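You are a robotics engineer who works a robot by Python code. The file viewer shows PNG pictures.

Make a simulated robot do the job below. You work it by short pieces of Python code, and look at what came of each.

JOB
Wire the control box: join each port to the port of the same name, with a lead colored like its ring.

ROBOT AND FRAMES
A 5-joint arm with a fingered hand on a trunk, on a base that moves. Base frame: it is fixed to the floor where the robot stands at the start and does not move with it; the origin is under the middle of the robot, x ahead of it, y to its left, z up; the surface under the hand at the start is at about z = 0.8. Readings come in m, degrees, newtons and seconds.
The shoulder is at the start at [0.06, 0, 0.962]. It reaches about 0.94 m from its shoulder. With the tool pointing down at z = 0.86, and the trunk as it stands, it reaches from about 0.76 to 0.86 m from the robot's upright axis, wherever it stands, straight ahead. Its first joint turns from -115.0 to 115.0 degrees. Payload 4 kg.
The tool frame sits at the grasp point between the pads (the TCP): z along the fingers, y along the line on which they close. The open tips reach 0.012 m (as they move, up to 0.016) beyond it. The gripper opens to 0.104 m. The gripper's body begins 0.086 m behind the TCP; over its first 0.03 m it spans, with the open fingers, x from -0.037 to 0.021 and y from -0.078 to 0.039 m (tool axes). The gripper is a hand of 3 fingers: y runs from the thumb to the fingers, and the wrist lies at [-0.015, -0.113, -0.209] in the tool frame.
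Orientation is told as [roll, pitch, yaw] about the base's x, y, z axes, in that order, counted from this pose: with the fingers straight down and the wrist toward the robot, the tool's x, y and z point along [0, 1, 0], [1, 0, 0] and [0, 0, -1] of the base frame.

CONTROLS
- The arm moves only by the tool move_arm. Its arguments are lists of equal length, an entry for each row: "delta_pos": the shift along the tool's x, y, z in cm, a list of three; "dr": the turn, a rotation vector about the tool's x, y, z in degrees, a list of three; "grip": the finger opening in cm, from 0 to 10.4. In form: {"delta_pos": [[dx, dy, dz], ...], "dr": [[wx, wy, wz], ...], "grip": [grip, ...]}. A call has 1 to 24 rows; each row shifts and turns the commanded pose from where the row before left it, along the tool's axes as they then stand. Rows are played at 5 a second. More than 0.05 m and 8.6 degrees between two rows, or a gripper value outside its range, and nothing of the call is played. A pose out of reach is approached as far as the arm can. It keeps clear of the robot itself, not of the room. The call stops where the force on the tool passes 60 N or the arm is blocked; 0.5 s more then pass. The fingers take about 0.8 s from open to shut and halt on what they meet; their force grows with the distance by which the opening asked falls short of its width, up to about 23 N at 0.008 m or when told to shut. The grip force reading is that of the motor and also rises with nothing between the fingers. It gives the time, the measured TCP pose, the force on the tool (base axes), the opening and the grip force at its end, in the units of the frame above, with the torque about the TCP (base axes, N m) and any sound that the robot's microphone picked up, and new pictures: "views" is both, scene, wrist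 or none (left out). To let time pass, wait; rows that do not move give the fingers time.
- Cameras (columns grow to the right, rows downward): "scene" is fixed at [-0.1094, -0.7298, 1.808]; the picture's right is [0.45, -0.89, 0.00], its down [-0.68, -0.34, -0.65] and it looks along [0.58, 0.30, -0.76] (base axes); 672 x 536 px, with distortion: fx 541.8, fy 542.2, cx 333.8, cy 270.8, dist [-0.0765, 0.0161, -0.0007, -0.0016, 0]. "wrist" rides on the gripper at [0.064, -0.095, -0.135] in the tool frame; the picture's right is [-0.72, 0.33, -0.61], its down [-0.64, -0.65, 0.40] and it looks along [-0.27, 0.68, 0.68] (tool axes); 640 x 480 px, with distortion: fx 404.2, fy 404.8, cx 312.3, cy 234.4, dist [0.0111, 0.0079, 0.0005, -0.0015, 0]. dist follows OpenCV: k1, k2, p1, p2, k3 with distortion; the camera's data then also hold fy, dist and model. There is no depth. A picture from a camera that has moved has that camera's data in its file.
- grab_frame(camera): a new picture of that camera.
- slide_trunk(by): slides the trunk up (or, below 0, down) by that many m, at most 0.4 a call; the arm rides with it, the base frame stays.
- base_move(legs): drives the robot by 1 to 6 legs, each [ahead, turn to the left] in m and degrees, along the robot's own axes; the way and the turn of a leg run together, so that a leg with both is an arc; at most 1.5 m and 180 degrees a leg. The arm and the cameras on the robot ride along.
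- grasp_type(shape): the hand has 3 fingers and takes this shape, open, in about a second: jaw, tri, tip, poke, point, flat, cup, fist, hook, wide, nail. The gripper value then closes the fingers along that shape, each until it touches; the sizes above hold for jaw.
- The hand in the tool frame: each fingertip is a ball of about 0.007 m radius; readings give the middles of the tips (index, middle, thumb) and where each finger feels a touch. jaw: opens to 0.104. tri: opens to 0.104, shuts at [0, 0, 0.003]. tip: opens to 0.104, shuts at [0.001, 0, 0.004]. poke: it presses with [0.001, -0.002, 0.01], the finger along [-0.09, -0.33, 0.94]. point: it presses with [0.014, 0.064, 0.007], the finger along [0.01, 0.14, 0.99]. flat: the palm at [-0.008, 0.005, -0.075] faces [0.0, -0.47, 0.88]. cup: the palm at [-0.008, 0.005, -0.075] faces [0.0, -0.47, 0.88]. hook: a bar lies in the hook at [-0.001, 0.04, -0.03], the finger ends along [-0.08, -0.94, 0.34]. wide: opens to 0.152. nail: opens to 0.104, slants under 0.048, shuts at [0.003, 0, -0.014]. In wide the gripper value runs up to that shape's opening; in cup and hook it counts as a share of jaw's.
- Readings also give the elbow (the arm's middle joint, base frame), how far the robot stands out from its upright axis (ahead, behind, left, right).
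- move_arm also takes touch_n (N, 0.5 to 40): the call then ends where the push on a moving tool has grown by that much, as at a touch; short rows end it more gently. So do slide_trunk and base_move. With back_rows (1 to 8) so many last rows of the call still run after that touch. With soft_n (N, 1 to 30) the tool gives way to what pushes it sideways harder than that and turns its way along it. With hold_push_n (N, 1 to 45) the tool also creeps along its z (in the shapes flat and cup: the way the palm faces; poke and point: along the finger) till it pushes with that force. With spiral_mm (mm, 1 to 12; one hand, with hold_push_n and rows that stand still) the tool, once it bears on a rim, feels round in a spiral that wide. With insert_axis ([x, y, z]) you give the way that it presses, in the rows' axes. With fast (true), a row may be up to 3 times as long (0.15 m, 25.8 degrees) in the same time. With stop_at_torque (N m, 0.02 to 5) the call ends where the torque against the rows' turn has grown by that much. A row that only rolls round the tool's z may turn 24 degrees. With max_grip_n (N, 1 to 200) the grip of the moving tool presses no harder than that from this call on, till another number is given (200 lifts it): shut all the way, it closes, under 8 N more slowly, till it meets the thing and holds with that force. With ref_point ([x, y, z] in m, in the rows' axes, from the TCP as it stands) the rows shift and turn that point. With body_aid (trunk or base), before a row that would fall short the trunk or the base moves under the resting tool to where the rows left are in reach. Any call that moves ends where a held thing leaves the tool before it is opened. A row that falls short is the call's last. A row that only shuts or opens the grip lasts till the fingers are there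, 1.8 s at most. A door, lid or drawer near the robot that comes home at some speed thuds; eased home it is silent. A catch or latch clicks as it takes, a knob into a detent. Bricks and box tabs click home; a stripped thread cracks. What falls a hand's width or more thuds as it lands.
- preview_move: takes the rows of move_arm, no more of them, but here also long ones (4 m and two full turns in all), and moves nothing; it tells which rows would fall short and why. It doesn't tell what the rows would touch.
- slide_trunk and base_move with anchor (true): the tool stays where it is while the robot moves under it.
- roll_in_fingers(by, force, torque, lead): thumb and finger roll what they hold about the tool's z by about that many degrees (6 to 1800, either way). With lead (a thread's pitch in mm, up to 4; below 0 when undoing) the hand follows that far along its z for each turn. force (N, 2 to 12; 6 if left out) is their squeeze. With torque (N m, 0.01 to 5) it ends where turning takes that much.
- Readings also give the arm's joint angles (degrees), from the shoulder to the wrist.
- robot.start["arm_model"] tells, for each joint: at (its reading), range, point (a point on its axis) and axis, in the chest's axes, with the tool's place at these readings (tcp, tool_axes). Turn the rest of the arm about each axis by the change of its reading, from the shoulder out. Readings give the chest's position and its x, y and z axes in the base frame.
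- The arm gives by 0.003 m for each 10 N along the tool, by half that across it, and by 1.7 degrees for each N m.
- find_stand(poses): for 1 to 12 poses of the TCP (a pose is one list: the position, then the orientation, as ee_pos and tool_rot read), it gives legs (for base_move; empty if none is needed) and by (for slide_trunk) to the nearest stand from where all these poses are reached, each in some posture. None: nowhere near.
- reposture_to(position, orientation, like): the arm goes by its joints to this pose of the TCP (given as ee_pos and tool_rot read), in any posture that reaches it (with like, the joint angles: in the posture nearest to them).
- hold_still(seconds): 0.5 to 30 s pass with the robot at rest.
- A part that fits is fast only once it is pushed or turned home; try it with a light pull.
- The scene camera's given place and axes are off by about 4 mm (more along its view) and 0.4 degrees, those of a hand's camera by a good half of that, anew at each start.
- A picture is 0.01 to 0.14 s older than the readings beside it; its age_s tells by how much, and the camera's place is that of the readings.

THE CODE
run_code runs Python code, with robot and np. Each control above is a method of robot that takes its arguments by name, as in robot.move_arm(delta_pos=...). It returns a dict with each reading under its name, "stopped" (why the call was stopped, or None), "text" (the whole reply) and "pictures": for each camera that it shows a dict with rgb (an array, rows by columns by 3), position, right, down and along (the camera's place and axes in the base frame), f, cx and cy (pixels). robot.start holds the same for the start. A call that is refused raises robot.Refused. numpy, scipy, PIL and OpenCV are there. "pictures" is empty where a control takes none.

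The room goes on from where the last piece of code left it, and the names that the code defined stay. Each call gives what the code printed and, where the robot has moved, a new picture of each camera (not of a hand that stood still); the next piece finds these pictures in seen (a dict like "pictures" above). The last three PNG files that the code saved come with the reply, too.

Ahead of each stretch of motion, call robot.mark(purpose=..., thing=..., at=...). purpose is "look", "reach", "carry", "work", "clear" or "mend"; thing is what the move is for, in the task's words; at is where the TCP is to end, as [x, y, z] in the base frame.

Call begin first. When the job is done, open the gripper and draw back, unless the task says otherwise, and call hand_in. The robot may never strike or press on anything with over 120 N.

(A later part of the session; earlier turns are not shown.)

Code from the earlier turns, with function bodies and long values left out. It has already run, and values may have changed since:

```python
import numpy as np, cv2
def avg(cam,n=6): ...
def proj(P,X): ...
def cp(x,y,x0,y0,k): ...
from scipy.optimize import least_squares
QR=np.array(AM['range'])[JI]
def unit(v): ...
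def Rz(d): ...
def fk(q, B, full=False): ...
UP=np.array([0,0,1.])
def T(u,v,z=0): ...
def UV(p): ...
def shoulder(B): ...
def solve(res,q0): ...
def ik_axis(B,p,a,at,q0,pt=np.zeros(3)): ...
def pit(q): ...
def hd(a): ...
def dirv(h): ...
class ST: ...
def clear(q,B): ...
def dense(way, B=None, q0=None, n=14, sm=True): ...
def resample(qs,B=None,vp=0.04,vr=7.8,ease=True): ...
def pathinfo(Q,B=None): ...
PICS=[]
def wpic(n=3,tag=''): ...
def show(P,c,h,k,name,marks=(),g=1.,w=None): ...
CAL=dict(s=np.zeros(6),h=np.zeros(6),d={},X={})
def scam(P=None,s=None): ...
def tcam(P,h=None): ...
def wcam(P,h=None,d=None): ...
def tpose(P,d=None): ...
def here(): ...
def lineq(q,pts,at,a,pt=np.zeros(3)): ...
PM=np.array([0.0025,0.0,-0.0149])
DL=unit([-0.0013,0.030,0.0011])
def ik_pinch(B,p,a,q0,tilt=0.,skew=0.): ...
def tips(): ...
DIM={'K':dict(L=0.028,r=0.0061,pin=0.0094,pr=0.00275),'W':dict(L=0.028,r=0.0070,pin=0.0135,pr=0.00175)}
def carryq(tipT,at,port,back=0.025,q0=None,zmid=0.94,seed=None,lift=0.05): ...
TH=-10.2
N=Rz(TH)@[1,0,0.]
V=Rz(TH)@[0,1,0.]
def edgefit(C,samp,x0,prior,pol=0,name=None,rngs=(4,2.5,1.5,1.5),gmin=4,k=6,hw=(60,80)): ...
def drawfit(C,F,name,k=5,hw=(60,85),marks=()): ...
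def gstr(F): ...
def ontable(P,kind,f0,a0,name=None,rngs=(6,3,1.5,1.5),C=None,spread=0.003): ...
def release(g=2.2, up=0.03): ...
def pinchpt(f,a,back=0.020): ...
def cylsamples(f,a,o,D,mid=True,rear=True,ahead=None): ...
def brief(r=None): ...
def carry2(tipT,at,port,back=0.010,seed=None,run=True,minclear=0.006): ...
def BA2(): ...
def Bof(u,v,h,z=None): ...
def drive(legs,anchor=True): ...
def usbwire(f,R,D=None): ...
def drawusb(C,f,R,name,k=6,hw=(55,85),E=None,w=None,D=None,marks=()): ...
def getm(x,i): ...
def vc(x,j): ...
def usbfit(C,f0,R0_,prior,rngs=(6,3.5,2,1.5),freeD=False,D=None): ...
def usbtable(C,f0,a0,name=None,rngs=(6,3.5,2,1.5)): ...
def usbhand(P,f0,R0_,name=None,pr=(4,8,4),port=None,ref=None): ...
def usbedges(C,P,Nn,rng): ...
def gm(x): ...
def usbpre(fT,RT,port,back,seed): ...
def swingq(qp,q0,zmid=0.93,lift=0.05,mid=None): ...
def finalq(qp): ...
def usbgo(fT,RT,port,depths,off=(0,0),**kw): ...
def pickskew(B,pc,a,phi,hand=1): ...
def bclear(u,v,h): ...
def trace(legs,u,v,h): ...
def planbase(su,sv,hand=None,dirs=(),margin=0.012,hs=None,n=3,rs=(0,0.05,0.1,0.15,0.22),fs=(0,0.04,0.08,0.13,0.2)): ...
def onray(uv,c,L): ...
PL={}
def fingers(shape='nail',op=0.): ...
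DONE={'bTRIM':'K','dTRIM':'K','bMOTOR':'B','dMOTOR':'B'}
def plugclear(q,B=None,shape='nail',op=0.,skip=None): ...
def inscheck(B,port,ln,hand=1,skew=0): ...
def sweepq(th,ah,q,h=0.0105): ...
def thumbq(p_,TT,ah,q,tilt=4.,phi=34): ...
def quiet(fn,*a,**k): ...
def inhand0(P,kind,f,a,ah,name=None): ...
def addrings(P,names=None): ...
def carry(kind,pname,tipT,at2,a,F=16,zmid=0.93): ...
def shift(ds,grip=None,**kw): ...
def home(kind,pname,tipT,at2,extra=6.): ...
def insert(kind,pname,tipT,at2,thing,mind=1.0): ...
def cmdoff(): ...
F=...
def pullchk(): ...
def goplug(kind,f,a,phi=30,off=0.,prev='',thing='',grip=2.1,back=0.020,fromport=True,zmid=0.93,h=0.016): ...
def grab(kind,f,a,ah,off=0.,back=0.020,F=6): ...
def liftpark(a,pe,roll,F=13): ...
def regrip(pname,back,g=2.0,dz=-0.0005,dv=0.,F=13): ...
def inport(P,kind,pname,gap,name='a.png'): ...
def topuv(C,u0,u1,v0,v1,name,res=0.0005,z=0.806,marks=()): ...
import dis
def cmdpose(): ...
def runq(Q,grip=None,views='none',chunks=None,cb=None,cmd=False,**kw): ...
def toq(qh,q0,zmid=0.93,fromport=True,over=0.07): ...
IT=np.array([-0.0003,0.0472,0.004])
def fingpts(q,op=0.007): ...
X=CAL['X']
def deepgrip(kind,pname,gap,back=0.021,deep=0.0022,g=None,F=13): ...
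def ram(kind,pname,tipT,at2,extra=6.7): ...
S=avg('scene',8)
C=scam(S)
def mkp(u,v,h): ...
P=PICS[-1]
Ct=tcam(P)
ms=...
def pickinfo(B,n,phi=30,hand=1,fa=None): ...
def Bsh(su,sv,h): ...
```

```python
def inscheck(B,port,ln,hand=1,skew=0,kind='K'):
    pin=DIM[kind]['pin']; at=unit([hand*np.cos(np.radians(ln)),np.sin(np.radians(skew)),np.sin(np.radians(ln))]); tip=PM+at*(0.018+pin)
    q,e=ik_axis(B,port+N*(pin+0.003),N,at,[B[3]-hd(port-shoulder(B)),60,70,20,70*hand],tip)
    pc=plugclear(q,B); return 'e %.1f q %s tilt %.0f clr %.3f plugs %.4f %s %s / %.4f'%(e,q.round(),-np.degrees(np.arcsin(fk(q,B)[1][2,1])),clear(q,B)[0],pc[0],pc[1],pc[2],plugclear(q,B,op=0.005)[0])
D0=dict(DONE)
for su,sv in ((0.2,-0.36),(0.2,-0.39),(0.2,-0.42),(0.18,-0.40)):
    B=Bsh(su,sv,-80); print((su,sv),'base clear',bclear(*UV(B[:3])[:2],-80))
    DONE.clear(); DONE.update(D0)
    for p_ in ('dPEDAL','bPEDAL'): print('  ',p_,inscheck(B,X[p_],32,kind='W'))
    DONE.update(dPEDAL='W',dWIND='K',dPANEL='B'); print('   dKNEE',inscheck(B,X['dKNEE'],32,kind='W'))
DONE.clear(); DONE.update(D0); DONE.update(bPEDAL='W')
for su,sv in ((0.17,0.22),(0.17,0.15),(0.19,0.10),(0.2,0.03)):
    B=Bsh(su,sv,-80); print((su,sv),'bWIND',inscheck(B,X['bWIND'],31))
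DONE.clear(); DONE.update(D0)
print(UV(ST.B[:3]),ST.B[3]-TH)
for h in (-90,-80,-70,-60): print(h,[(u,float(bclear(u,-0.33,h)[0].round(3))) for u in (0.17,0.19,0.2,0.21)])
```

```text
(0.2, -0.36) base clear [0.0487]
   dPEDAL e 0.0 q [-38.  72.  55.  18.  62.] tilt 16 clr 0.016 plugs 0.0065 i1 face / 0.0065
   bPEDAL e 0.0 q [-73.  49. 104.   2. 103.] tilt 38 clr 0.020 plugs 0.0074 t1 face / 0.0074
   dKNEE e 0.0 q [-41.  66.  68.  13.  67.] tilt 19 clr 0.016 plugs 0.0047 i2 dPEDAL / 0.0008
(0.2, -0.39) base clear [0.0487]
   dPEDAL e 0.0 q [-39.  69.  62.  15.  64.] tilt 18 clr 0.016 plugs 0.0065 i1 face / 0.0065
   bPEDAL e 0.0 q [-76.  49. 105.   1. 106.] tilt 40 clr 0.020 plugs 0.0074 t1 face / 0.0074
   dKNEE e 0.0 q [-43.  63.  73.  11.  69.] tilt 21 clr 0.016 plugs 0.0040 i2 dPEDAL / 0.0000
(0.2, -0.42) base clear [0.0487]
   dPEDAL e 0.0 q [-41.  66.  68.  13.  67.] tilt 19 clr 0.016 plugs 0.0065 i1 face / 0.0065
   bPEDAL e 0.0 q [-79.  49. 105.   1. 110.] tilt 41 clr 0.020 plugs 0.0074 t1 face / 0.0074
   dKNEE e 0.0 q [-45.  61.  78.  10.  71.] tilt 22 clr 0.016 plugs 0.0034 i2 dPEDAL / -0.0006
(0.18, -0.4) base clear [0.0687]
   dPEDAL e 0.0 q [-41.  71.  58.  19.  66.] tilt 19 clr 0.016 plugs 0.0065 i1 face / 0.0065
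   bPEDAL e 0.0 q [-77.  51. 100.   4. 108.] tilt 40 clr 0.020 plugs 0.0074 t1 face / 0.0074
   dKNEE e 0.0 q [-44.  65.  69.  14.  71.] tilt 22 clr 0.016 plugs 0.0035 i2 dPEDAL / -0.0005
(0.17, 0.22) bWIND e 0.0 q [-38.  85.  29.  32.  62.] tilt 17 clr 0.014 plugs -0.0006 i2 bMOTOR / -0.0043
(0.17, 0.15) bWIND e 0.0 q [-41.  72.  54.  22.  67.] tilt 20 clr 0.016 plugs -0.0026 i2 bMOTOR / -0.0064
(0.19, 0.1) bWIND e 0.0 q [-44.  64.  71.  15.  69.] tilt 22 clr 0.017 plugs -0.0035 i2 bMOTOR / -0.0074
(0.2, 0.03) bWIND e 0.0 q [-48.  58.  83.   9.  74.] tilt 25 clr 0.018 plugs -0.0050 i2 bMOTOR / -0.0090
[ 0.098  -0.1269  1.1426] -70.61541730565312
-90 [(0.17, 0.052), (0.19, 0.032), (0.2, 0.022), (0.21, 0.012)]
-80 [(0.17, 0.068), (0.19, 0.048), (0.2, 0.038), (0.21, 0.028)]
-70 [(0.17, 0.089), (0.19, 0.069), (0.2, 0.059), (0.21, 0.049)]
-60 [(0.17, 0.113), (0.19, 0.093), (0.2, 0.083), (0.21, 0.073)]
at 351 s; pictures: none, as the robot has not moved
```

```python
u0,v0,_=UV(ST.B[:3]); h0=ST.B[3]-TH
def arcto(su,sv,start=None):
    u0,v0,h0=start or (*UV(ST.B[:3])[:2],ST.B[3]-TH)
    def end(x):
        u,v,h=trace([x],u0,v0,h0)[-1]; return np.array([u+0.06*np.cos(np.radians(h))-su,v+0.06*np.sin(np.radians(h))-sv])*1000
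    d=np.array([su-u0,sv-v0]); sg=np.sign(d@[np.cos(np.radians(h0)),np.sin(np.radians(h0))]-0.06)
    r=least_squares(end,[sg*np.linalg.norm(d),0.],x_scale=[0.1,10]); tr=trace([r.x],u0,v0,h0)
    print('arc',r.x.round(3),'end',tr[-1].round(3),'clear %.3f'%bclear(*tr.T).min(),'err %.1f'%np.linalg.norm(r.fun)); return r.x.round(3).tolist(),tuple(tr[-1])
leg,e1=arcto(0.205,-0.39); l2,e2=arcto(0.18,-0.02,e1); l3,e3=arcto(0.2,-0.70,e2)
dis.dis(drive)
```

```text
arc [0.224 4.533] end [  0.181  -0.335 -66.083] clear 0.087 err 0.0
arc [ -0.382 -58.218] end [   0.214    0.03  -124.3  ] clear -0.116 err 0.0
arc [ 0.711 61.605] end [  0.172  -0.647 -62.695] clear -0.116 err 0.0
  2           RESUME                   0

  3           LOAD_GLOBAL              1 (upd + NULL)
              LOAD_GLOBAL              2 (robot)
              LOAD_ATTR                5 (base_move + NULL|self)
              LOAD_FAST_LOAD_FAST      1 (legs, anchor)
              LOAD_CONST               1 (('legs', 'anchor'))
              CALL_KW                  2
              LOAD_CONST               2 (True)
              CALL                     2
              STORE_FAST               2 (r)
              LOAD_GLOBAL              7 (brief + NULL)
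              CALL                     0
              POP_TOP
              LOAD_GLOBAL              9 (print + NULL)
              LOAD_CONST               3 ('centre')
              LOAD_GLOBAL             11 (UV + NULL)
              LOAD_GLOBAL             12 (ST)
              LOAD_ATTR               14 (B)
              LOAD_CONST               0 (None)
              LOAD_CONST               4 (3)
              BINARY_SLICE
              CALL                     1
              LOAD_ATTR               17 (round + NULL|self)
              LOAD_CONST               4 (3)
              CALL                     1
              LOAD_CONST               5 ('hd %.1f')
              LOAD_GLOBAL             12 (ST)
              LOAD_ATTR               14 (B)
              LOAD_CONST               4 (3)
              BINARY_SUBSCR
              LOAD_GLOBAL             18 (TH)
              BINARY_OP               10 (-)
              BINARY_OP                6 (%)
              LOAD_CONST               6 ('shoulder')
              LOAD_GLOBAL             11 (UV + NULL)
              LOAD_GLOBAL             21 (shoulder + NULL)
              LOAD_GLOBAL             12 (ST)
              LOAD_ATTR               14 (B)
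              CALL                     1
              CALL                     1
              LOAD_ATTR               17 (round + NULL|self)
              LOAD_CONST               4 (3)
              CALL                     1
              CALL                     5
              POP_TOP
              LOAD_FAST                2 (r)
              RETURN_VALUE
at 351 s; pictures: none, as the robot has not moved
```

```python
def arcs2(su,sv,h,start=None,w=0.5):
    u0,v0,h0=start or (*UV(ST.B[:3])[:2],ST.B[3]-TH); c=np.array([su-0.06*np.cos(np.radians(h)),sv-0.06*np.sin(np.radians(h))])
    sg=np.sign((c-[u0,v0])@[np.cos(np.radians(h0)),np.sin(np.radians(h0))]); D=np.linalg.norm(c-[u0,v0])
    L=lambda x:[[x[0]*w,x[1]],[x[0]*(1-w),h-h0-x[1]]]
    r=least_squares(lambda x:(trace(L(x),u0,v0,h0)[-1][:2]-c)*1000,[sg*D,0.],x_scale=[0.1,10]); tr=trace(L(r.x),u0,v0,h0)
    legs=np.round(L(r.x),3).tolist(); print('arcs',legs,'end',tr[-1].round(3),'clear %.3f'%bclear(*tr.T).min(),'err %.1f'%np.linalg.norm(r.fun)); return legs,tuple(tr[-1])
legs,e1=arcs2(0.195,-0.39,-90); B1=Bof(*e1)
# nudge pose for W3b: index tip in the gap, its inner side pushes the plug to the right
f,a=PL['W3b']; nrm=np.cross(a,UP)   # toward the index side
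print(UV(nrm))
def thumbqB(B,p_,TT,ah,q,tilt,phi):
    def res(q):
        P,R=fk(q,B); return np.r_[(P+R@TT-p_)*1000,((R@DL)[2]-np.sin(np.radians(tilt)))*100,(R[:,2]@ah-np.sin(np.radians(phi)))*100]
    return solve(res,q)
s0=f-a*0.012+nrm*0.0225; s0[2]=0.8097
q_,e,sk=pickskew(B1,pinchpt(f,a),a,31); print(q_.round(),e,sk); ahs=Rz(sk)@a
qh,e=thumbqB(B1,s0+UP*0.022,IT,ahs,q_,-5,31); p,R=fk(qh,B1); print(qh.round(),e,'index',UV(s0),'thumb',UV(p+R@[0.0006,-0.0485,0.0025]),'y',UV(R[:,1]).round(2))
qpk,e=thumbqB(B1,s0+UP*0.10,IT,ahs,qh,-5,31); print(qpk.round(),UV(fk(qpk,ST.B)[0]))
Qr=release(); pe=fk(qpk,ST.B)[0]; q=Qr[-1]; p=fk(q,ST.B)[0]
Q=np.r_[Qr,resample(dense([(p-N*0.06+UP*0.05,pit(q)+4,q[4]-10),(0.5*(p+pe)+UP*0.05,(pit(q)+pit(qpk))/2,(q[4]+qpk[4])/2),(pe,pit(qpk),qpk[4])],q0=q))]; pathinfo(Q[4:])
print(np.array([np.r_[UV(fk(x,ST.B)[0]),x] for x in Q[::4]]).round(2))
```

```text
arcs [[0.115, 21.901], [0.115, -41.286]] end [  0.195  -0.33  -90.   ] clear 0.027 err 0.0
[ 0.2367  0.9716 -0.    ]
[ -48.   72.   70.   88. -137.] 7.48437975015127e-13 28.018330098253443
[ -48.   67.   69.   89. -134.] 2.2915165269689413e-13 index [ 0.4848 -0.6691  0.8097] thumb [ 0.5049 -0.7626  0.8367] y [-0.21  0.98 -0.03]
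[ -48.   58.   73.   94. -134.] [ 0.51   -0.3898  0.9149]
rows 32 min clear 0.049 part 6 row 0 qmin [ -76.   41.   71.   11. -134.] qmax [-48.  58. 100.  94. 115.]
[[   0.79   -0.08    0.84  -77.28   57.04   85.7    12.06  118.3 ]
 [   0.75   -0.09    0.86  -76.47   49.58   95.09   11.34  115.27]
 [   0.7    -0.13    0.9   -72.64   41.45   97.79   26.33   82.91]
 [   0.67   -0.17    0.92  -68.4    43.28   89.56   41.84   49.31]
 [   0.65   -0.21    0.92  -65.17   47.64   80.26   55.64   16.58]
 [   0.63   -0.25    0.93  -62.67   51.92   73.5    66.87  -15.42]
 [   0.6    -0.29    0.93  -60.19   54.7    70.97   75.46  -47.31]
 [   0.57   -0.33    0.92  -56.83   55.89   71.81   82.46  -79.74]
 [   0.53   -0.37    0.92  -51.7    56.61   73.35   89.53 -113.14]]
at 351 s; pictures: none, as the robot has not moved
```

```python
n=len(Q)
robot.mark(purpose="clear",thing="black lead's plug in the sewing machine's LIFT port",at=pe.tolist())
runq(Q,grip=[2.0]*14+list(np.linspace(2.5,8,5))+[8.]*(n-19),chunks=[12,n],cb=lambda r:wpic(tag='retreat')); brief()
robot.mark(purpose="reach",thing="white lead's first plug for PEDAL",at=fk(qpk,B1)[0].tolist())
drive(legs,False); P=wpic(tag='stand')
```

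```text
t 359.5 uvz [ 0.5105 -0.3914  0.9138] F(uvz) [-0.4 -0.3 -0.7] w 0.0794 ff 0.2 q [ -47.3   57.2   73.7   94.1 -133.6] stop: None
t 363.4 uvz [ 0.5025 -0.7108  0.914 ] F(uvz) [-0.5 -0.1  0.6] w 0.0794 ff 0.1 q [ -47.4   57.2   73.7   94.2 -133.6] stop: None
centre [ 0.197 -0.329  1.143] hd -89.1 shoulder [ 0.198 -0.389  1.143]
at 363 s; pictures: scene, wrist
```

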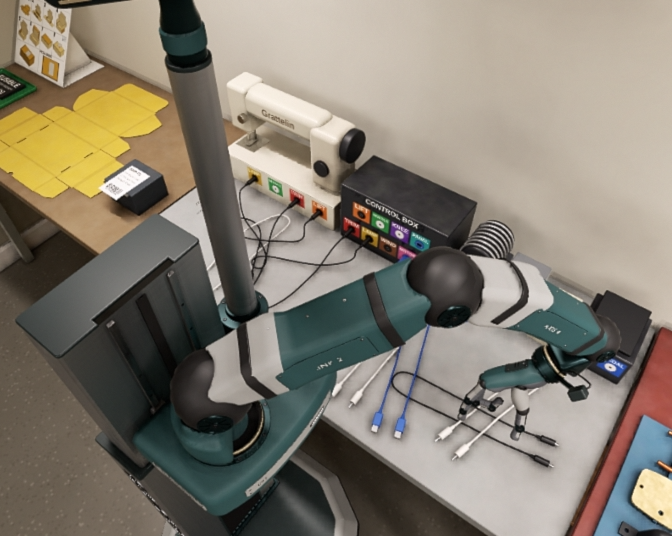

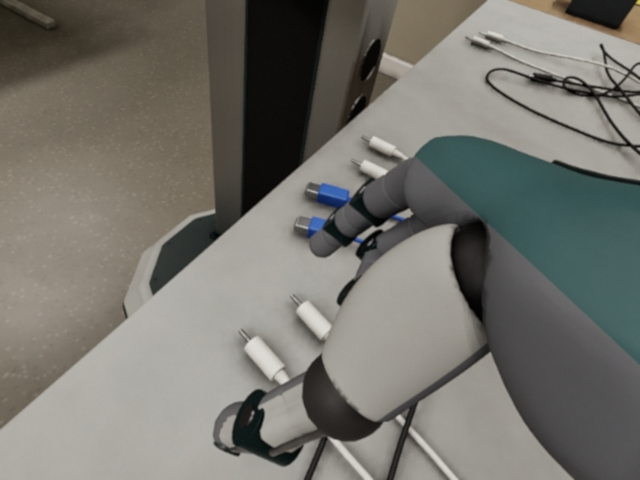

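```python
for n_,nm in (('W3a','a.png'),('W3b','b.png')):
    PL[n_]=ontable(P,'W',*PL[n_],name=nm,rngs=(5,3,1.5,1.5),spread=0.002); print(UV(PL[n_][0]),hd(PL[n_][1])-TH)
print(DIM)
```

```text
ontable front [ 0.3575 -0.7191  0.808 ] moved [-0.3 -0.9] hd 153.6 pitch -0.6 good ['43/44', '15/15', '0/6'] score 53.7
a.png origin [227 258] k 5
[ 0.4792 -0.6444  0.808 ] 163.844484811078
ontable front [ 0.3376 -0.7606  0.808 ] moved [-0.9 -0.5] hd 156.5 pitch 0.4 good ['44/44', '15/15', '2/6'] score 57.6
b.png origin [177 295] k 5
[ 0.4669 -0.6888  0.808 ] 166.7113265997676
{'K': {'L': 0.0273, 'r': 0.0061, 'pin': 0.0094, 'pr': 0.00275}, 'W': {'L': 0.028, 'r': 0.007, 'pin': 0.0135, 'pr': 0.00175}}
at 363 s; pictures: a.png, b.png
```

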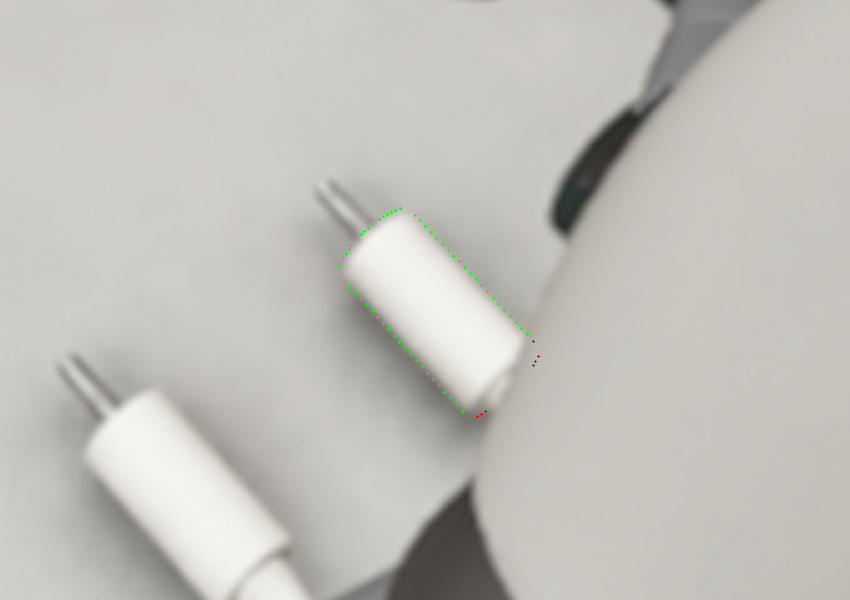

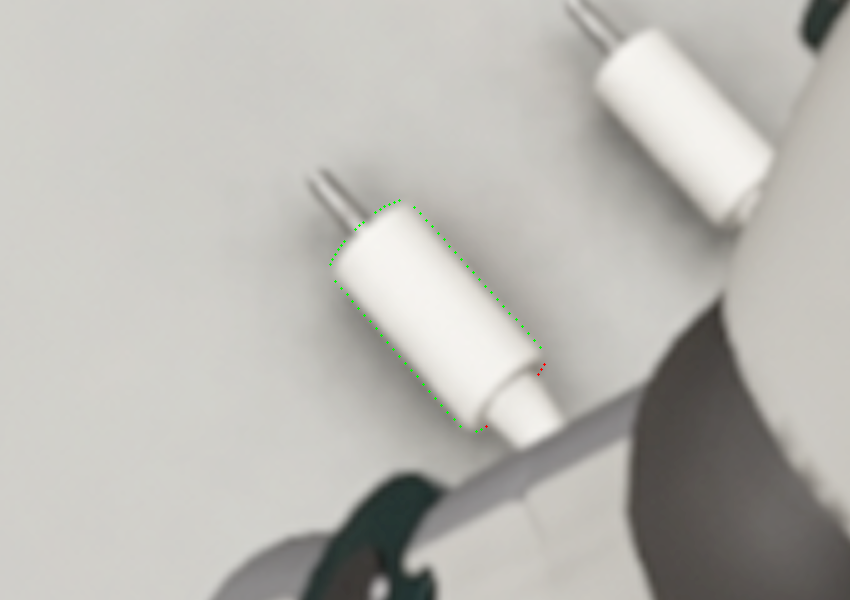

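```python
src='''
def nudge(kind,n,dth,side=1,gap=0.0225,back=0.008,piv=0.12,tilt=-5,phi=31,thing='',run=True,z=0.8097):
    # side=1: index tip on the plug's left pushes it toward the thumb; side=-1: thumb tip pushes it toward the index
    f,a=PL[n]; nrm=np.cross(a,UP)*side; rr=DIM[kind]['r']+(0.007 if side>0 else 0.0085); TT=np.array([-0.0003,0.0472,0.004]) if side>0 else np.array([0.0003,-0.048,0.0032])
    c=f-a*piv; s0=f-a*back+nrm*gap; s1=f-a*back+nrm*rr; s0[2]=s1[2]=z+(0 if side>0 else 0.002)
    rot=lambda p,t: c+Rz(t*side)@(p-c)
    fe=rot(f,dth); ae=Rz(dth*side)@a
    q_,e,sk=pickskew(ST.B,pinchpt(fe,ae),ae,phi); ahs=Rz(sk)@ae; print('after nudge: front',UV(fe).round(3),'hd %.0f skew %.1f e %.1f'%((hd(ae)-TH)%360,sk,e))
    qh=thumbq(s0+UP*0.022,TT,ahs,q_,tilt*side,phi); Qa=toq(qh,ST.q,fromport=False,zmid=(ST.p[2]+0.86)/2,over=0.025)
    m=max(2,int(np.radians(dth)*piv/0.007)); pts=[s0+UP*0.010,s0+UP*0.002,(s0+s1)/2]+[rot(s1,t) for t in np.linspace(0,dth,m+1)[1:]]
    e_=rot(s1,dth); bk=unit(rot(s0,dth)-e_); pts+=[e_,e_+bk*0.002+UP*0.008,e_+bk*0.004+UP*0.02]
    q=qh; Q=[]
    for p_ in pts: q=thumbq(p_,TT,ahs,q,tilt*side,phi); Q.append(q)
    return Qa,np.array(Q),fe,ae
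def hover(kind,f,a,phi=31,back=0.021,g=None,thing='',off=0.):
    g=g or {'K':2.1,'W':2.3}[kind]; pc=pinchpt(f,a,back)+np.cross(a,UP)*off; q_,e,sk=pickskew(ST.B,pc,a,phi); ah=Rz(sk)@a; print('skew %.1f e %.1f'%(sk,e),q_.round())
    qh,_=ik_pinch(ST.B,pc+UP*0.019,ah,q_); qh2,_=ik_pinch(ST.B,pc+UP*0.038,ah,q_); q=ST.q
    Q=np.array([q+(qh2-q)*t for t in (0.15,0.4,0.7,0.95)]+[qh2*0.5+qh*0.5,qh])
    robot.mark(purpose="reach",thing=thing,at=pc.tolist())
    runq(Q,grip=[5]+[g]*5); brief(); P=wpic(tag='pregrasp')
    f,a=ontable(P,kind,f,a,name='b.png',rngs=(5,3,1.5,1.5),spread=0.002); return f,a,ah
'''
exec(src); open('lib28.py','w').write(src)
Qa,Qn,fe,ae=nudge('W','W3b',20)
print(len(Qa),len(Qn)); print(np.array([np.r_[UV(fk(x,ST.B)[0]+fk(x,ST.B)[1]@IT),x] for x in np.r_[Qa,Qn]]).round(3))
```

```text
after nudge: front [ 0.465 -0.73   0.808] hd 187 skew 3.6 e 0.0
4 11
[[   0.488   -0.665    0.895  -46.925   58.756   73.599   92.788 -133.565]
 [   0.482   -0.668    0.869  -46.159   61.541   73.055   90.622 -133.506]
 [   0.48    -0.669    0.842  -45.797   64.703   71.781   88.772 -133.474]
 [   0.48    -0.669    0.832  -45.789   66.065   71.065   88.128 -133.471]
 [   0.48    -0.669    0.82   -45.789   67.631   70.157   87.47  -133.471]
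 [   0.48    -0.669    0.812  -45.789   68.695   69.502   87.061 -133.471]
 [   0.479   -0.673    0.81   -45.261   69.285   68.599   87.361 -133.494]
 [   0.475   -0.684    0.81   -43.738   70.173   66.593   88.453 -133.545]
 [   0.473   -0.692    0.81   -42.793   70.843   65.095   89.271 -133.563]
 [   0.472   -0.7      0.81   -41.91    71.634   63.344   90.227 -133.571]
 [   0.471   -0.708    0.81   -41.095   72.55    61.332   91.323 -133.57 ]
 [   0.471   -0.716    0.81   -40.353   73.599   59.047   92.564 -133.562]
 [   0.471   -0.716    0.81   -40.353   73.599   59.047   92.564 -133.562]
 [   0.471   -0.714    0.818  -40.506   72.204   60.473   92.531 -133.564]
 [   0.47    -0.712    0.83   -40.66    70.316   62.157   92.734 -133.566]]
at 363 s; pictures: none, as the robot has not moved
```

```python
robot.mark(purpose="work",thing="white lead's plug for PEDAL, pushed away from its twin",at=fk(Qn[-3],ST.B)[0].tolist())
runq(Qa); brief(); print([UV(t) for t in tips()])
runq(Qn,touch_n=6); brief()
P=wpic(tag='sweep1'); fe,ae=ontable(P,'W',fe,ae,name='a.png',rngs=(8,4,2,1.5),spread=0.005); print(UV(fe),hd(ae)-TH)
```

```text
t 364.6 uvz [ 0.4902 -0.7145  0.8389] F(uvz) [-0.4  0.9  0.8] w 0.0794 ff 0.0 q [ -45.8   65.6   71.4   88.3 -133.6] stop: None
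[array([ 0.479 , -0.669 ,  0.8344]), array([ 0.522 , -0.7118,  0.8746]), array([ 0.4976, -0.762 ,  0.8382])]
t 369.0 uvz [ 0.4791 -0.758   0.8354] F(uvz) [-0.9  0.   1.4] w 0.0794 ff 0.1 q [ -41.    70.1   62.4   92.6 -133.1] stop: None
ontable front [ 0.3276 -0.7988  0.808 ] moved [-0.3  2.3] hd 175.9 pitch -3.3 good ['43/44', '13/15', '1/6'] score 49.9
a.png origin [225 231] k 5
[ 0.4639 -0.7282  0.808 ] 186.1287380445603
at 369 s; pictures: scene, wrist, a.png
```

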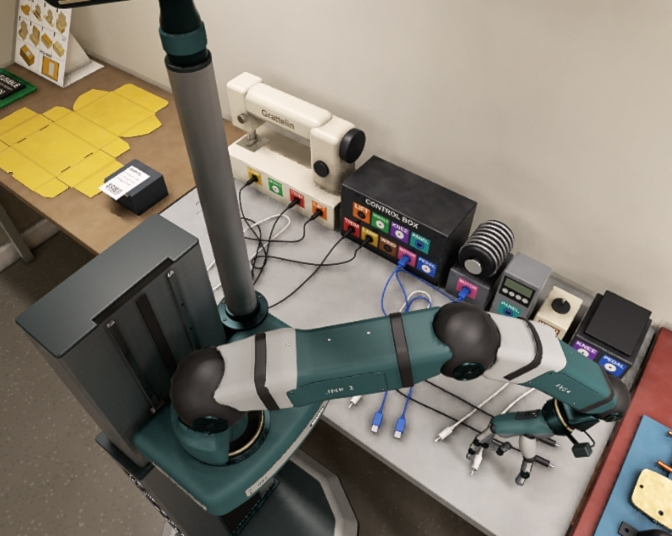

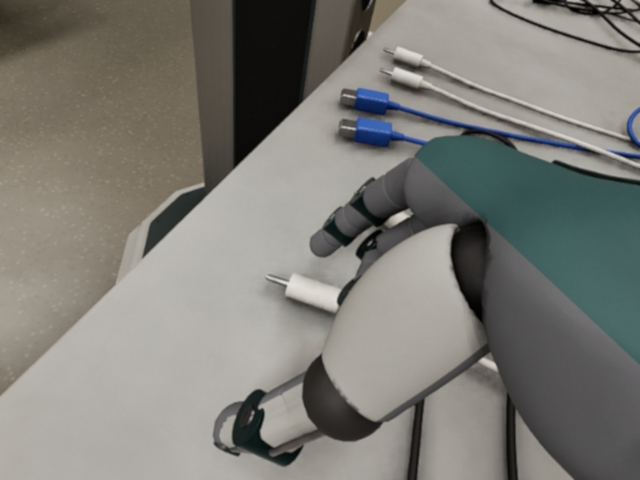

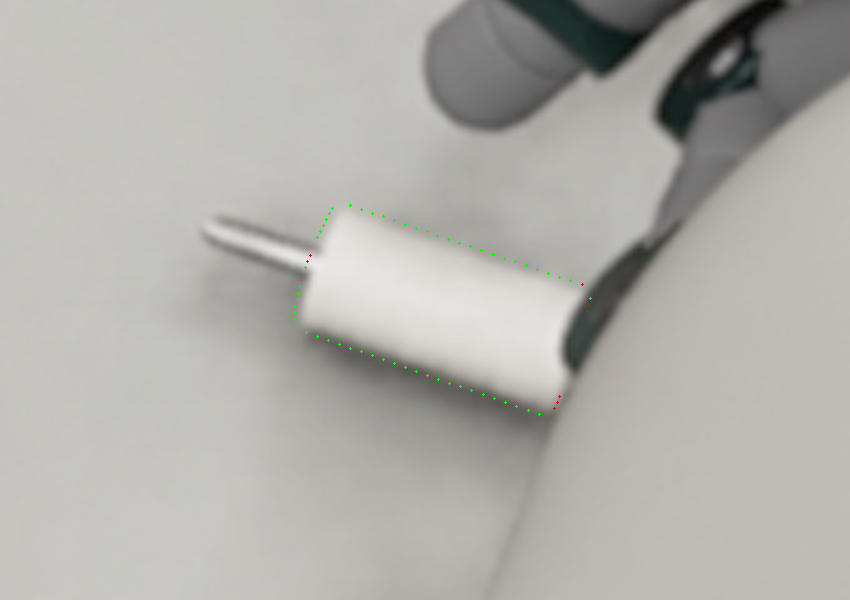

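```python
uv=cp(204,227,225,231,5); Cw=wcam(P); ds=np.arange(0.010,0.018,0.0001); print('pin',ds[np.argmin([np.linalg.norm(proj(Cw,fe+ae*d)[0]-uv) for d in ds])])
DIM['W']['L']=0.0275
PL['W3b']=(fe,ae)
f,a,ah=hover('W',fe,ae,phi=32,thing="white lead's first plug for PEDAL")
```

```text
pin 0.012999999999999982
skew 3.7 e 0.0 [ -44.   76.   61.   93. -136.]
t 370.6 uvz [ 0.4783 -0.7266  0.8127] F(uvz) [-0.2  0.2  0.7] w 0.0255 ff 2.1 q [ -43.5   72.9   63.6   93.6 -136.3] stop: None
ontable front [ 0.3276 -0.799   0.808 ] moved [-0.  -0.3] hd 175.3 pitch -3.6 good ['28/44', '13/15', '3/6'] score 39.5
b.png origin [202 258] k 5
at 371 s; pictures: scene, wrist, b.png
```

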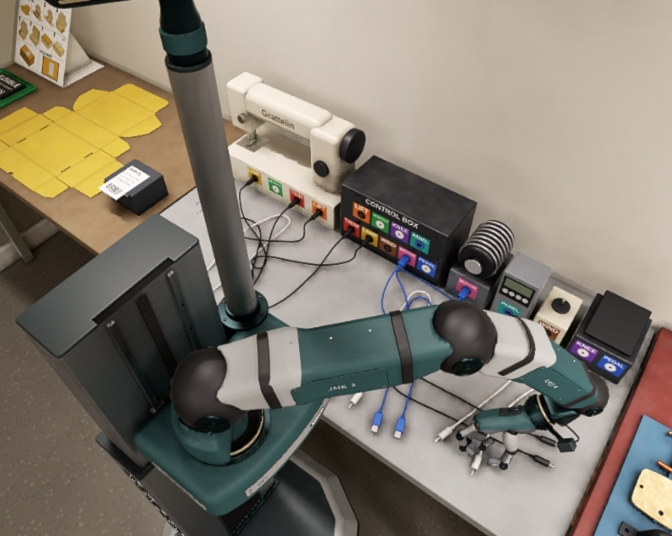

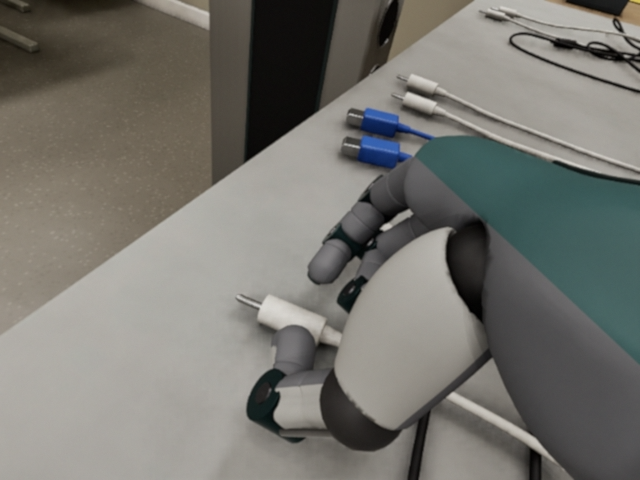

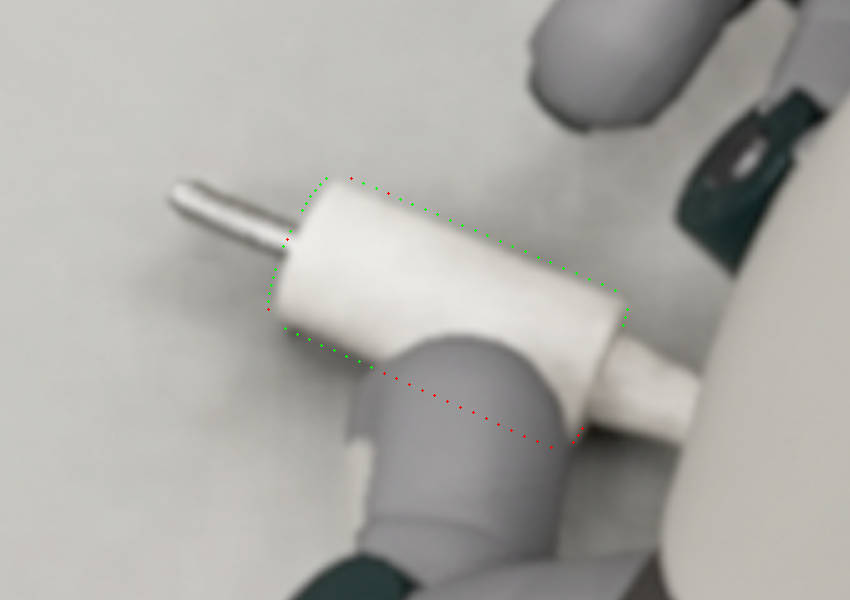

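```python
print(CAL['z'])
for Pk in (PICS[-2],PICS[-1]):
    C=wcam(Pk); h0=hd(a)
    def get(x):
        D=dict(DIM['W'],r=0.0065+x[4]/1000,L=0.027+x[5]/1000); return np.r_[f[:2]+x[:2]/1000,0.8005+D['r']],unit(dirv(h0+x[2])+UP*np.radians(x[3])),D
    F=edgefit(C,lambda x:cylsamples(get(x)[0],get(x)[1],C['position'],get(x)[2]),np.zeros(7),lambda x:np.r_[x[3]/1.,x[:2]/10,x[4:6]/2,x[6]/0.1],pol=-1,rngs=(4,2.5,1.5,1.5),gmin=2)
    f_,a_,D=get(F['x']); print(F['x'].round(2),F['sd'].round(2),D,gstr(F),F['score'])
drawfit(C,F,'a.png')
```

```text
0.8010694476956263
Traceback (most recent call last):
  File "code122", line 6, in <module>
    F=edgefit(C,lambda x:cylsamples(get(x)[0],get(x)[1],C['position'],get(x)[2]),np.zeros(7),lambda x:np.r_[x[3]/1.,x[:2]/10,x[4:6]/2,x[6]/0.1],pol=-1,rngs=(4,2.5,1.5,1.5),gmin=2)
ValueError: operands could not be broadcast together with shapes (61,2) (65,2)
at 371 s; pictures: none, as the robot has not moved
```

```python
Dk=dict(DIM['W'])
for Pk in (PICS[-2],PICS[-1]):
    C=wcam(Pk); h0=hd(a)
    for r_ in (0.006,0.00625,0.0065,0.00675,0.007):
        D=dict(Dk,r=r_,L=0.027)
        def get(x): return np.r_[f[:2]+x[:2]/1000,0.8005+r_],unit(dirv(h0+x[2])+UP*np.radians(x[3]))
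        F=edgefit(C,lambda x:cylsamples(*get(x),C['position'],D),np.zeros(5),lambda x:np.r_[x[3]/1.,x[:2]/10],pol=-1,rngs=(4,2.5,1.5,1.5),gmin=2)
        print(r_,F['x'].round(2),gstr(F),round(F['score'],1))
drawfit(C,F,'a.png')
```

```text
0.006 [ 0.33  1.24  2.79 -0.42  0.44] ['44/44', '14/15', '1/4'] 52.3
0.00625 [ 0.22  1.1   2.37 -0.94 -0.05] ['44/44', '14/15', '2/4'] 54.8
0.0065 [ 0.2   0.94  1.45 -2.23 -0.54] ['44/44', '14/15', '2/6'] 54.0
0.00675 [-0.03  0.8   1.68 -1.83 -1.03] ['44/44', '14/15', '0/6'] 53.1
0.007 [-0.27  0.63  2.14 -1.15 -1.47] ['44/44', '14/15', '0/6'] 53.5
0.006 [-0.14  0.99  2.89 -0.48  0.57] ['30/44', '15/15', '2/4'] 42.1
0.00625 [-0.1   0.84  1.87 -1.58  0.03] ['30/44', '15/15', '2/4'] 42.8
0.0065 [-0.02  0.69  0.74 -2.82 -0.48] ['30/44', '15/15', '3/6'] 40.8
0.00675 [-0.22  0.51  1.21 -2.25 -1.11] ['30/44', '15/15', '0/6'] 39.0
0.007 [-0.38  0.36  1.54 -1.61 -1.63] ['29/44', '14/15', '0/6'] 39.0
a.png origin [201 257] k 5
at 371 s; pictures: a.png
```

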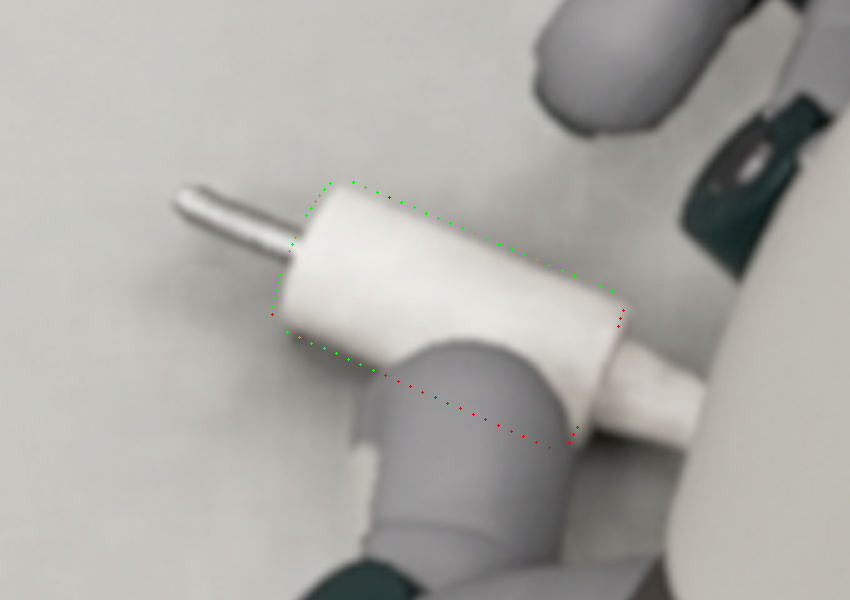

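```python
DIM['W'].update(r=0.00615,L=0.0273,pin=0.0137)
f,a=ontable(PICS[-1],'W',f,a,rngs=(3,1.5,1.5),spread=0.001)
tipT,at2=grab('W',f,a,ah,back=0.021)
```

```text
ontable front [ 0.3275 -0.7986  0.8073] moved [-0.   0.5] hd 177.8 pitch -1.0 good ['30/44', '14/15', '1/4'] score 41.6
t 373.0 uvz [ 0.4805 -0.7238  0.7962] F(uvz) [0.2 1.3 0.9] w 0.0227 ff 0.0 q [ -43.8   75.1   62.    92.9 -136.1] stop: stopped in row 10: the force on the tool changed by as much as was asked
   | touch: [-, -, [-0.002, -0.0219, -0.007]]
tips-pc mm [[1.2, 20.1, 1.2], [2.0, -17.3, 0.5]] lean 32.2
t 375.0 uvz [ 0.4797 -0.726   0.7955] F(uvz) [-0.6 -0.3  3.3] w 0.0076 ff 6.2 q [ -43.8   75.4   61.6   92.9 -136.1] stop: None
   | meanF(uvz) [-0.2 -0.2  2.6]
   | touch: [[0.0025, 0.0043, -0.0128], -, [0.001, -0.0096, -0.0126]]
[[0.347, -0.7907, 0.8104], [0.3497, -0.8132, 0.8104]]
inhand lean 32.5 skew 0.9 ahead 20.2 off [-0.9 -0.1  1.4] tip [ 0.0316 -0.0013  0.0043] good ['25/25', '14/15', '2/4'] score 33.8
a.png origin [181 231] k 5
at 375 s; pictures: scene, wrist, a.png
```

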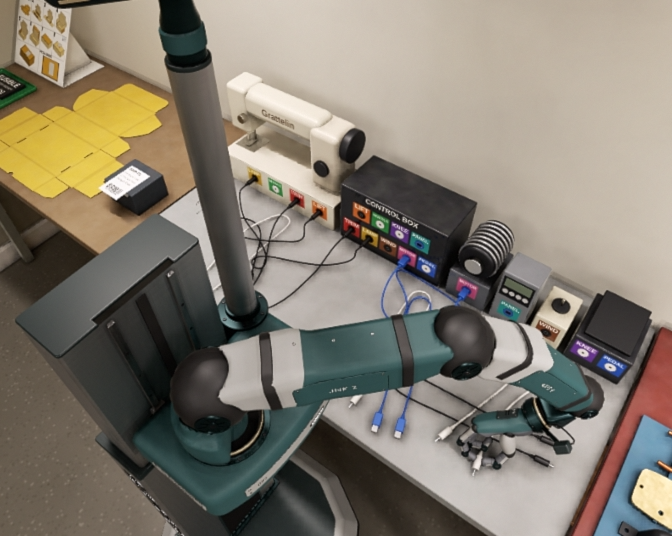

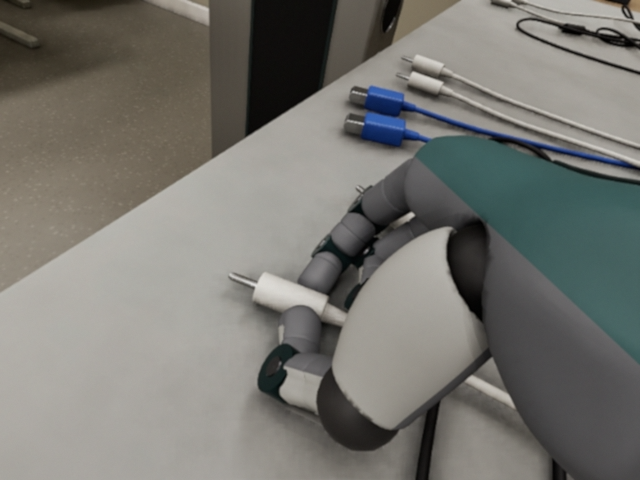

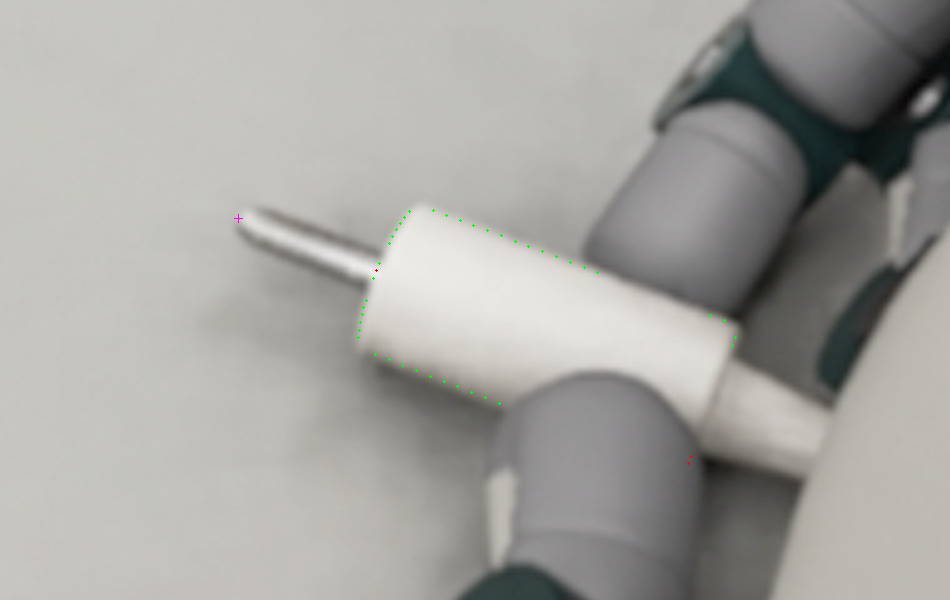

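```python
print(UV(X['dPEDAL']),CAL['sd']['dPEDAL'])
def drycarry(tipT,at,port,a,zmid=0.93):
    p,R=here(); pm=p+R@PM; Ql=lineq(ST.q,[pm+UP*h for h in (0.004,0.012,0.022)],R.T@a,a,PM)
    Q=carryq(tipT,at,port,back=0.012,q0=Ql[-1],zmid=zmid); return min(clear(q,ST.B)[0] for q in Q)
if drycarry(tipT,at2,X['dPEDAL'],ah)>0.012:
    robot.mark(purpose="carry",thing="white lead's first plug to the pedal's PEDAL port",at=(X['dPEDAL']-N*0.03).tolist())
    tipT,at2=carry('W','dPEDAL',tipT,at2,ah,F=13)
```

```text
[ 0.804  -0.8569  0.8456] [0.7214 1.3266 0.9252]
pre [-47.  65.  72.   7.  61.] err 0.0 0.0 clear at home (np.float64(0.020517562945179608), 6) y [ 0.02 -0.96 -0.28]
rows 30 min clear 0.041 part 6 row 29 qmin [ -47.   51.   65.    6. -136.] qmax [-43.  70.  84.  95.  61.]
pre [-47.  65.  72.   7.  61.] err 0.0 0.0 clear at home (np.float64(0.020517562945179608), 6) y [ 0.02 -0.96 -0.28]
rows 30 min clear 0.041 part 6 row 29 qmin [ -47.   51.   65.    6. -136.] qmax [-43.  70.  84.  95.  61.]
t 380.3 uvz [ 0.6226 -0.8121  0.9013] F(uvz) [-0.1 -0.8 -1.9] w 0.0059 ff 8.9 q [-42.7  51.   76.7  41.7   3.2] stop: None
   | touch: [[0.0033, 0.0032, -0.0122], -, [0.0018, -0.0084, -0.0134]]
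inhand lean 18.6 skew -9.4 ahead 20.9 off [-0.5 -0.1  1.5] tip [ 0.0343 -0.0077 -0.0013] good ['13/25', '14/15', '2/4'] score 22.8
rings []
pre [-47.  79.  34.  55.  66.] err 0.0 2.8 clear at home (np.float64(0.006950011546779003), 5) y [-0.15 -0.85 -0.51]
rows 10 min clear 0.031 part 5 row 9 qmin [-47.  52.  34.  42.   8.] qmax [-43.  79.  75.  55.  66.]
CARRY NOT FINISHED
at 380 s; pictures: scene, wrist
```

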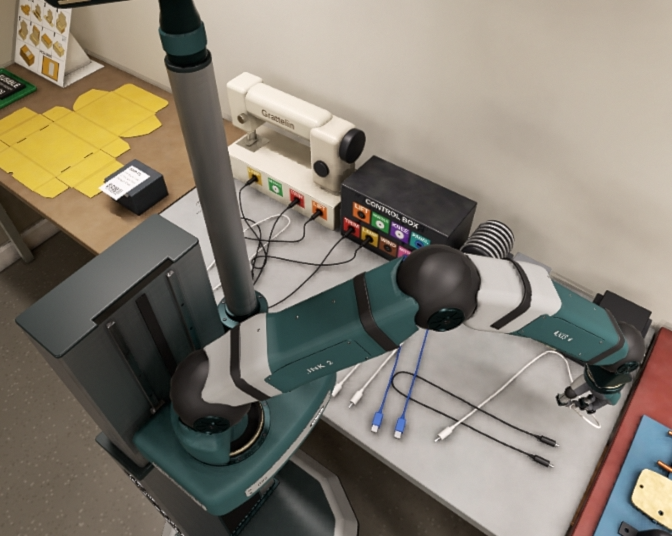

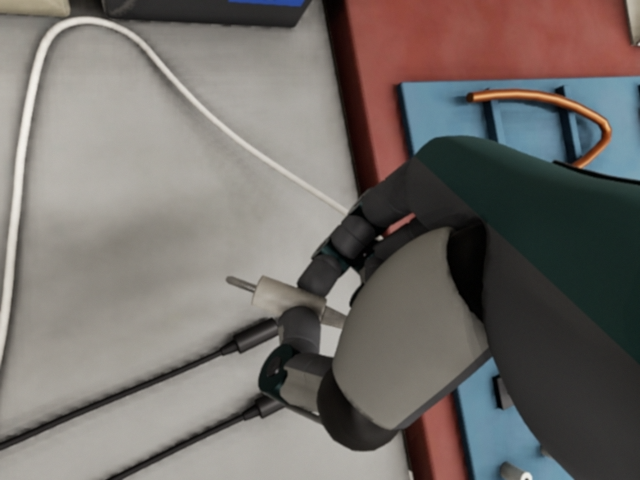

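```python
src='''
def pinsamples(f,a,o,D):
    P=[];Nn=[]
    for t in np.linspace(0.0012,D['pin']-0.002,12 if D['pin']>0.012 else 6):
        c=f+a*t; n=unit(np.cross(a,o-c))
        for s_ in (1,-1): P.append(c+n*s_*D['pr']); Nn.append(s_*n)
    return np.array(P),np.array(Nn),np.full(len(P),3)
def fullsamples(f,a,o,D,ahead=None,pin=True):
    A=cylsamples(f,a,o,D,ahead=ahead)
    if not pin: return A
    B=pinsamples(f,a,o,D); return tuple(np.concatenate([x,y]) for x,y in zip(A,B))
def inhand2(P,kind,tip0,at0,name=None,pr=None,rngs=(5,3,1.5,1.5),port=None,pin=None):
    pr=pr or (8. if kind=='K' else 5.); pin=(kind=='W') if pin is None else pin
    C=tcam(P); D=DIM[kind]; ft=np.array(P['r']['fingertips']); mid=(ft[0]+ft[2])/2; dl=unit(ft[0]-ft[2])
    f0=tip0-at0*D['pin']; e1=unit(np.cross(at0,[0,1,0])); e2=np.cross(e1,at0); ah=(f0-mid)@at0
    def get(x): return f0+x[:3]/1000, unit(at0+np.radians(x[3])*e1+np.radians(x[4])*e2)
    def prior(x):
        f,a=get(x); c=f+a*((mid-f)@a); return np.r_[(c-mid)@dl/0.0005,np.cross(c-mid,dl)/0.003,x[3]/pr,x[4]/pr]
    F=max([edgefit(C,lambda x:fullsamples(*get(x),C['position'],D,ahead=ah,pin=pin),[0,0,0,d1,d2,0],prior,pol=1 if kind=='K' else 0,rngs=rngs,gmin=4 if kind=='K' else 2) for d1,d2 in ((0,0),(5,3.4),(-5,-3.4),(-4,3),(4,-3))],key=lambda F:F['score'])
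    f,a=get(F['x']); c=f+a*((mid-f)@a); tip=f+a*D['pin']
    print('inhand lean %.1f skew %.1f'%(np.degrees(np.arctan2(a[2],abs(a[0]))),np.degrees(np.arcsin(a[1]))),'sd',F['sd'][3:5].round(1),'ahead %.1f'%((f-mid)@a*1000),'off',((c-mid)*1000).round(1),'tip',tip,'good',gstr(F),'score %.1f'%F['score'])
    mk_=[proj(C,tip)[0]]; ST.score=F['score']
    if port is not None:
        p,R=tpose(P); print('   tip-port',(UV(p+R@tip-port)*1000).round(1),'axis off (v,z deg)',np.degrees(UV(R@a)[1:]).round(1)); mk_+=list(proj(wcam(P),[port,port+V*.012,port-V*.012]))
    if name: drawfit(C,F,name,marks=mk_,hw=(60,95))
    return tip,a
'''
exec(src); open('lib29.py','w').write(src)
t0,a0=inhand2(PICS[-2],'W',np.array([0.0316,-0.0013,0.0043]),unit([np.cos(np.radians(32.5)),0.015,np.sin(np.radians(32.5))]),name='b.png')
P=wpic(8,tag='carry'); tipT,at2=inhand2(P,'W',t0,a0,name='a.png')
```

```text
inhand lean 32.7 skew 0.8 sd [1.  0.7] ahead 20.3 off [-1.   0.2  1.6] tip [ 0.0314 -0.0011  0.0047] good ['24/25', '14/15', '3/4', '15/24'] score 47.5
b.png origin [170 227] k 5
inhand lean 34.2 skew 0.4 sd [1.5 0.9] ahead 20.7 off [ 0.  -0.9 -0. ] tip [ 0.0309 -0.0026  0.0055] good ['14/25', '11/15', '2/4', '24/24'] score 40.1
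a.png origin [168 231] k 5
at 380 s; pictures: b.png, a.png
```

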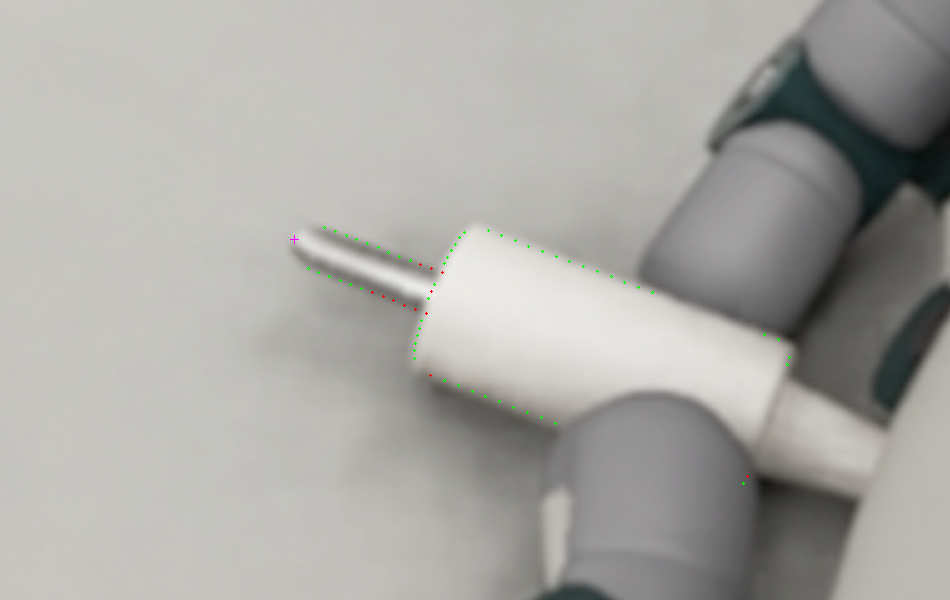

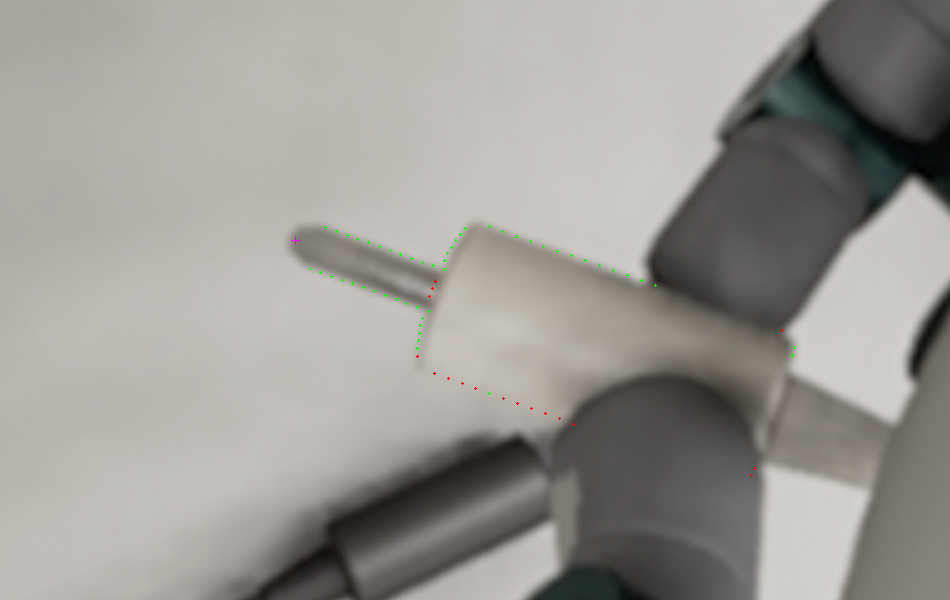

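```python
def finish(kind,pname,tipT,at2,back=0.009,seed=None):
    port=CAL['X'][pname]; seed=seed if seed is not None else [ST.B[3]-hd(port-shoulder(ST.B)),60,70,15,70]
    if carry2(tipT,at2,port,back=back,seed=seed):
        P=wpic(5,tag='pre'); addrings(P); port=BA2()[pname]; return inhand2(P,kind,tipT,at2,name='a.png',port=port)
    print('CARRY NOT FINISHED'); return tipT,at2
tipT,at2=finish('W','dPEDAL',tipT,at2,back=0.010); print(UV(X['dPEDAL']),CAL['sd']['dPEDAL'])
```

```text
pre [-47.  65.  72.   5.  63.] err 0.0 0.0 clear at home (np.float64(0.018704260721790673), 6) y [ 0.01 -0.96 -0.28]
rows 10 min clear 0.041 part 6 row 9 qmin [-47.  51.  72.   5.   7.] qmax [-43.  65.  80.  39.  63.]
t 382.9 uvz [ 0.7644 -0.8569  0.833 ] F(uvz) [0.6 0.  0.6] w 0.005 ff 6.4 q [-46.7  64.7  72.4   5.   62.9] stop: None
   | touch: [[0.0028, 0.0042, -0.0122], -, [0.0019, -0.0077, -0.0124]]
rings [('dKNEE', [-1.2, -1.4], 0.8), ('dPEDAL', [-1.0, -0.9], 0.85)]
inhand lean 35.9 skew 3.7 sd [1.9 1.3] ahead 21.4 off [-0.6 -0.3  0.9] tip [ 0.0303 -0.      0.0076] good ['17/25', '13/15', '0/4', '14/24'] score 33.3
   tip-port [-9.4 -2.3 -2.4] axis off (v,z deg) [-2.9 -2.3]
a.png origin [168 230] k 5
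[ 0.8042 -0.857   0.8456] [0.5673 0.8095 0.8338]
at 383 s; pictures: scene, wrist, a.png
```

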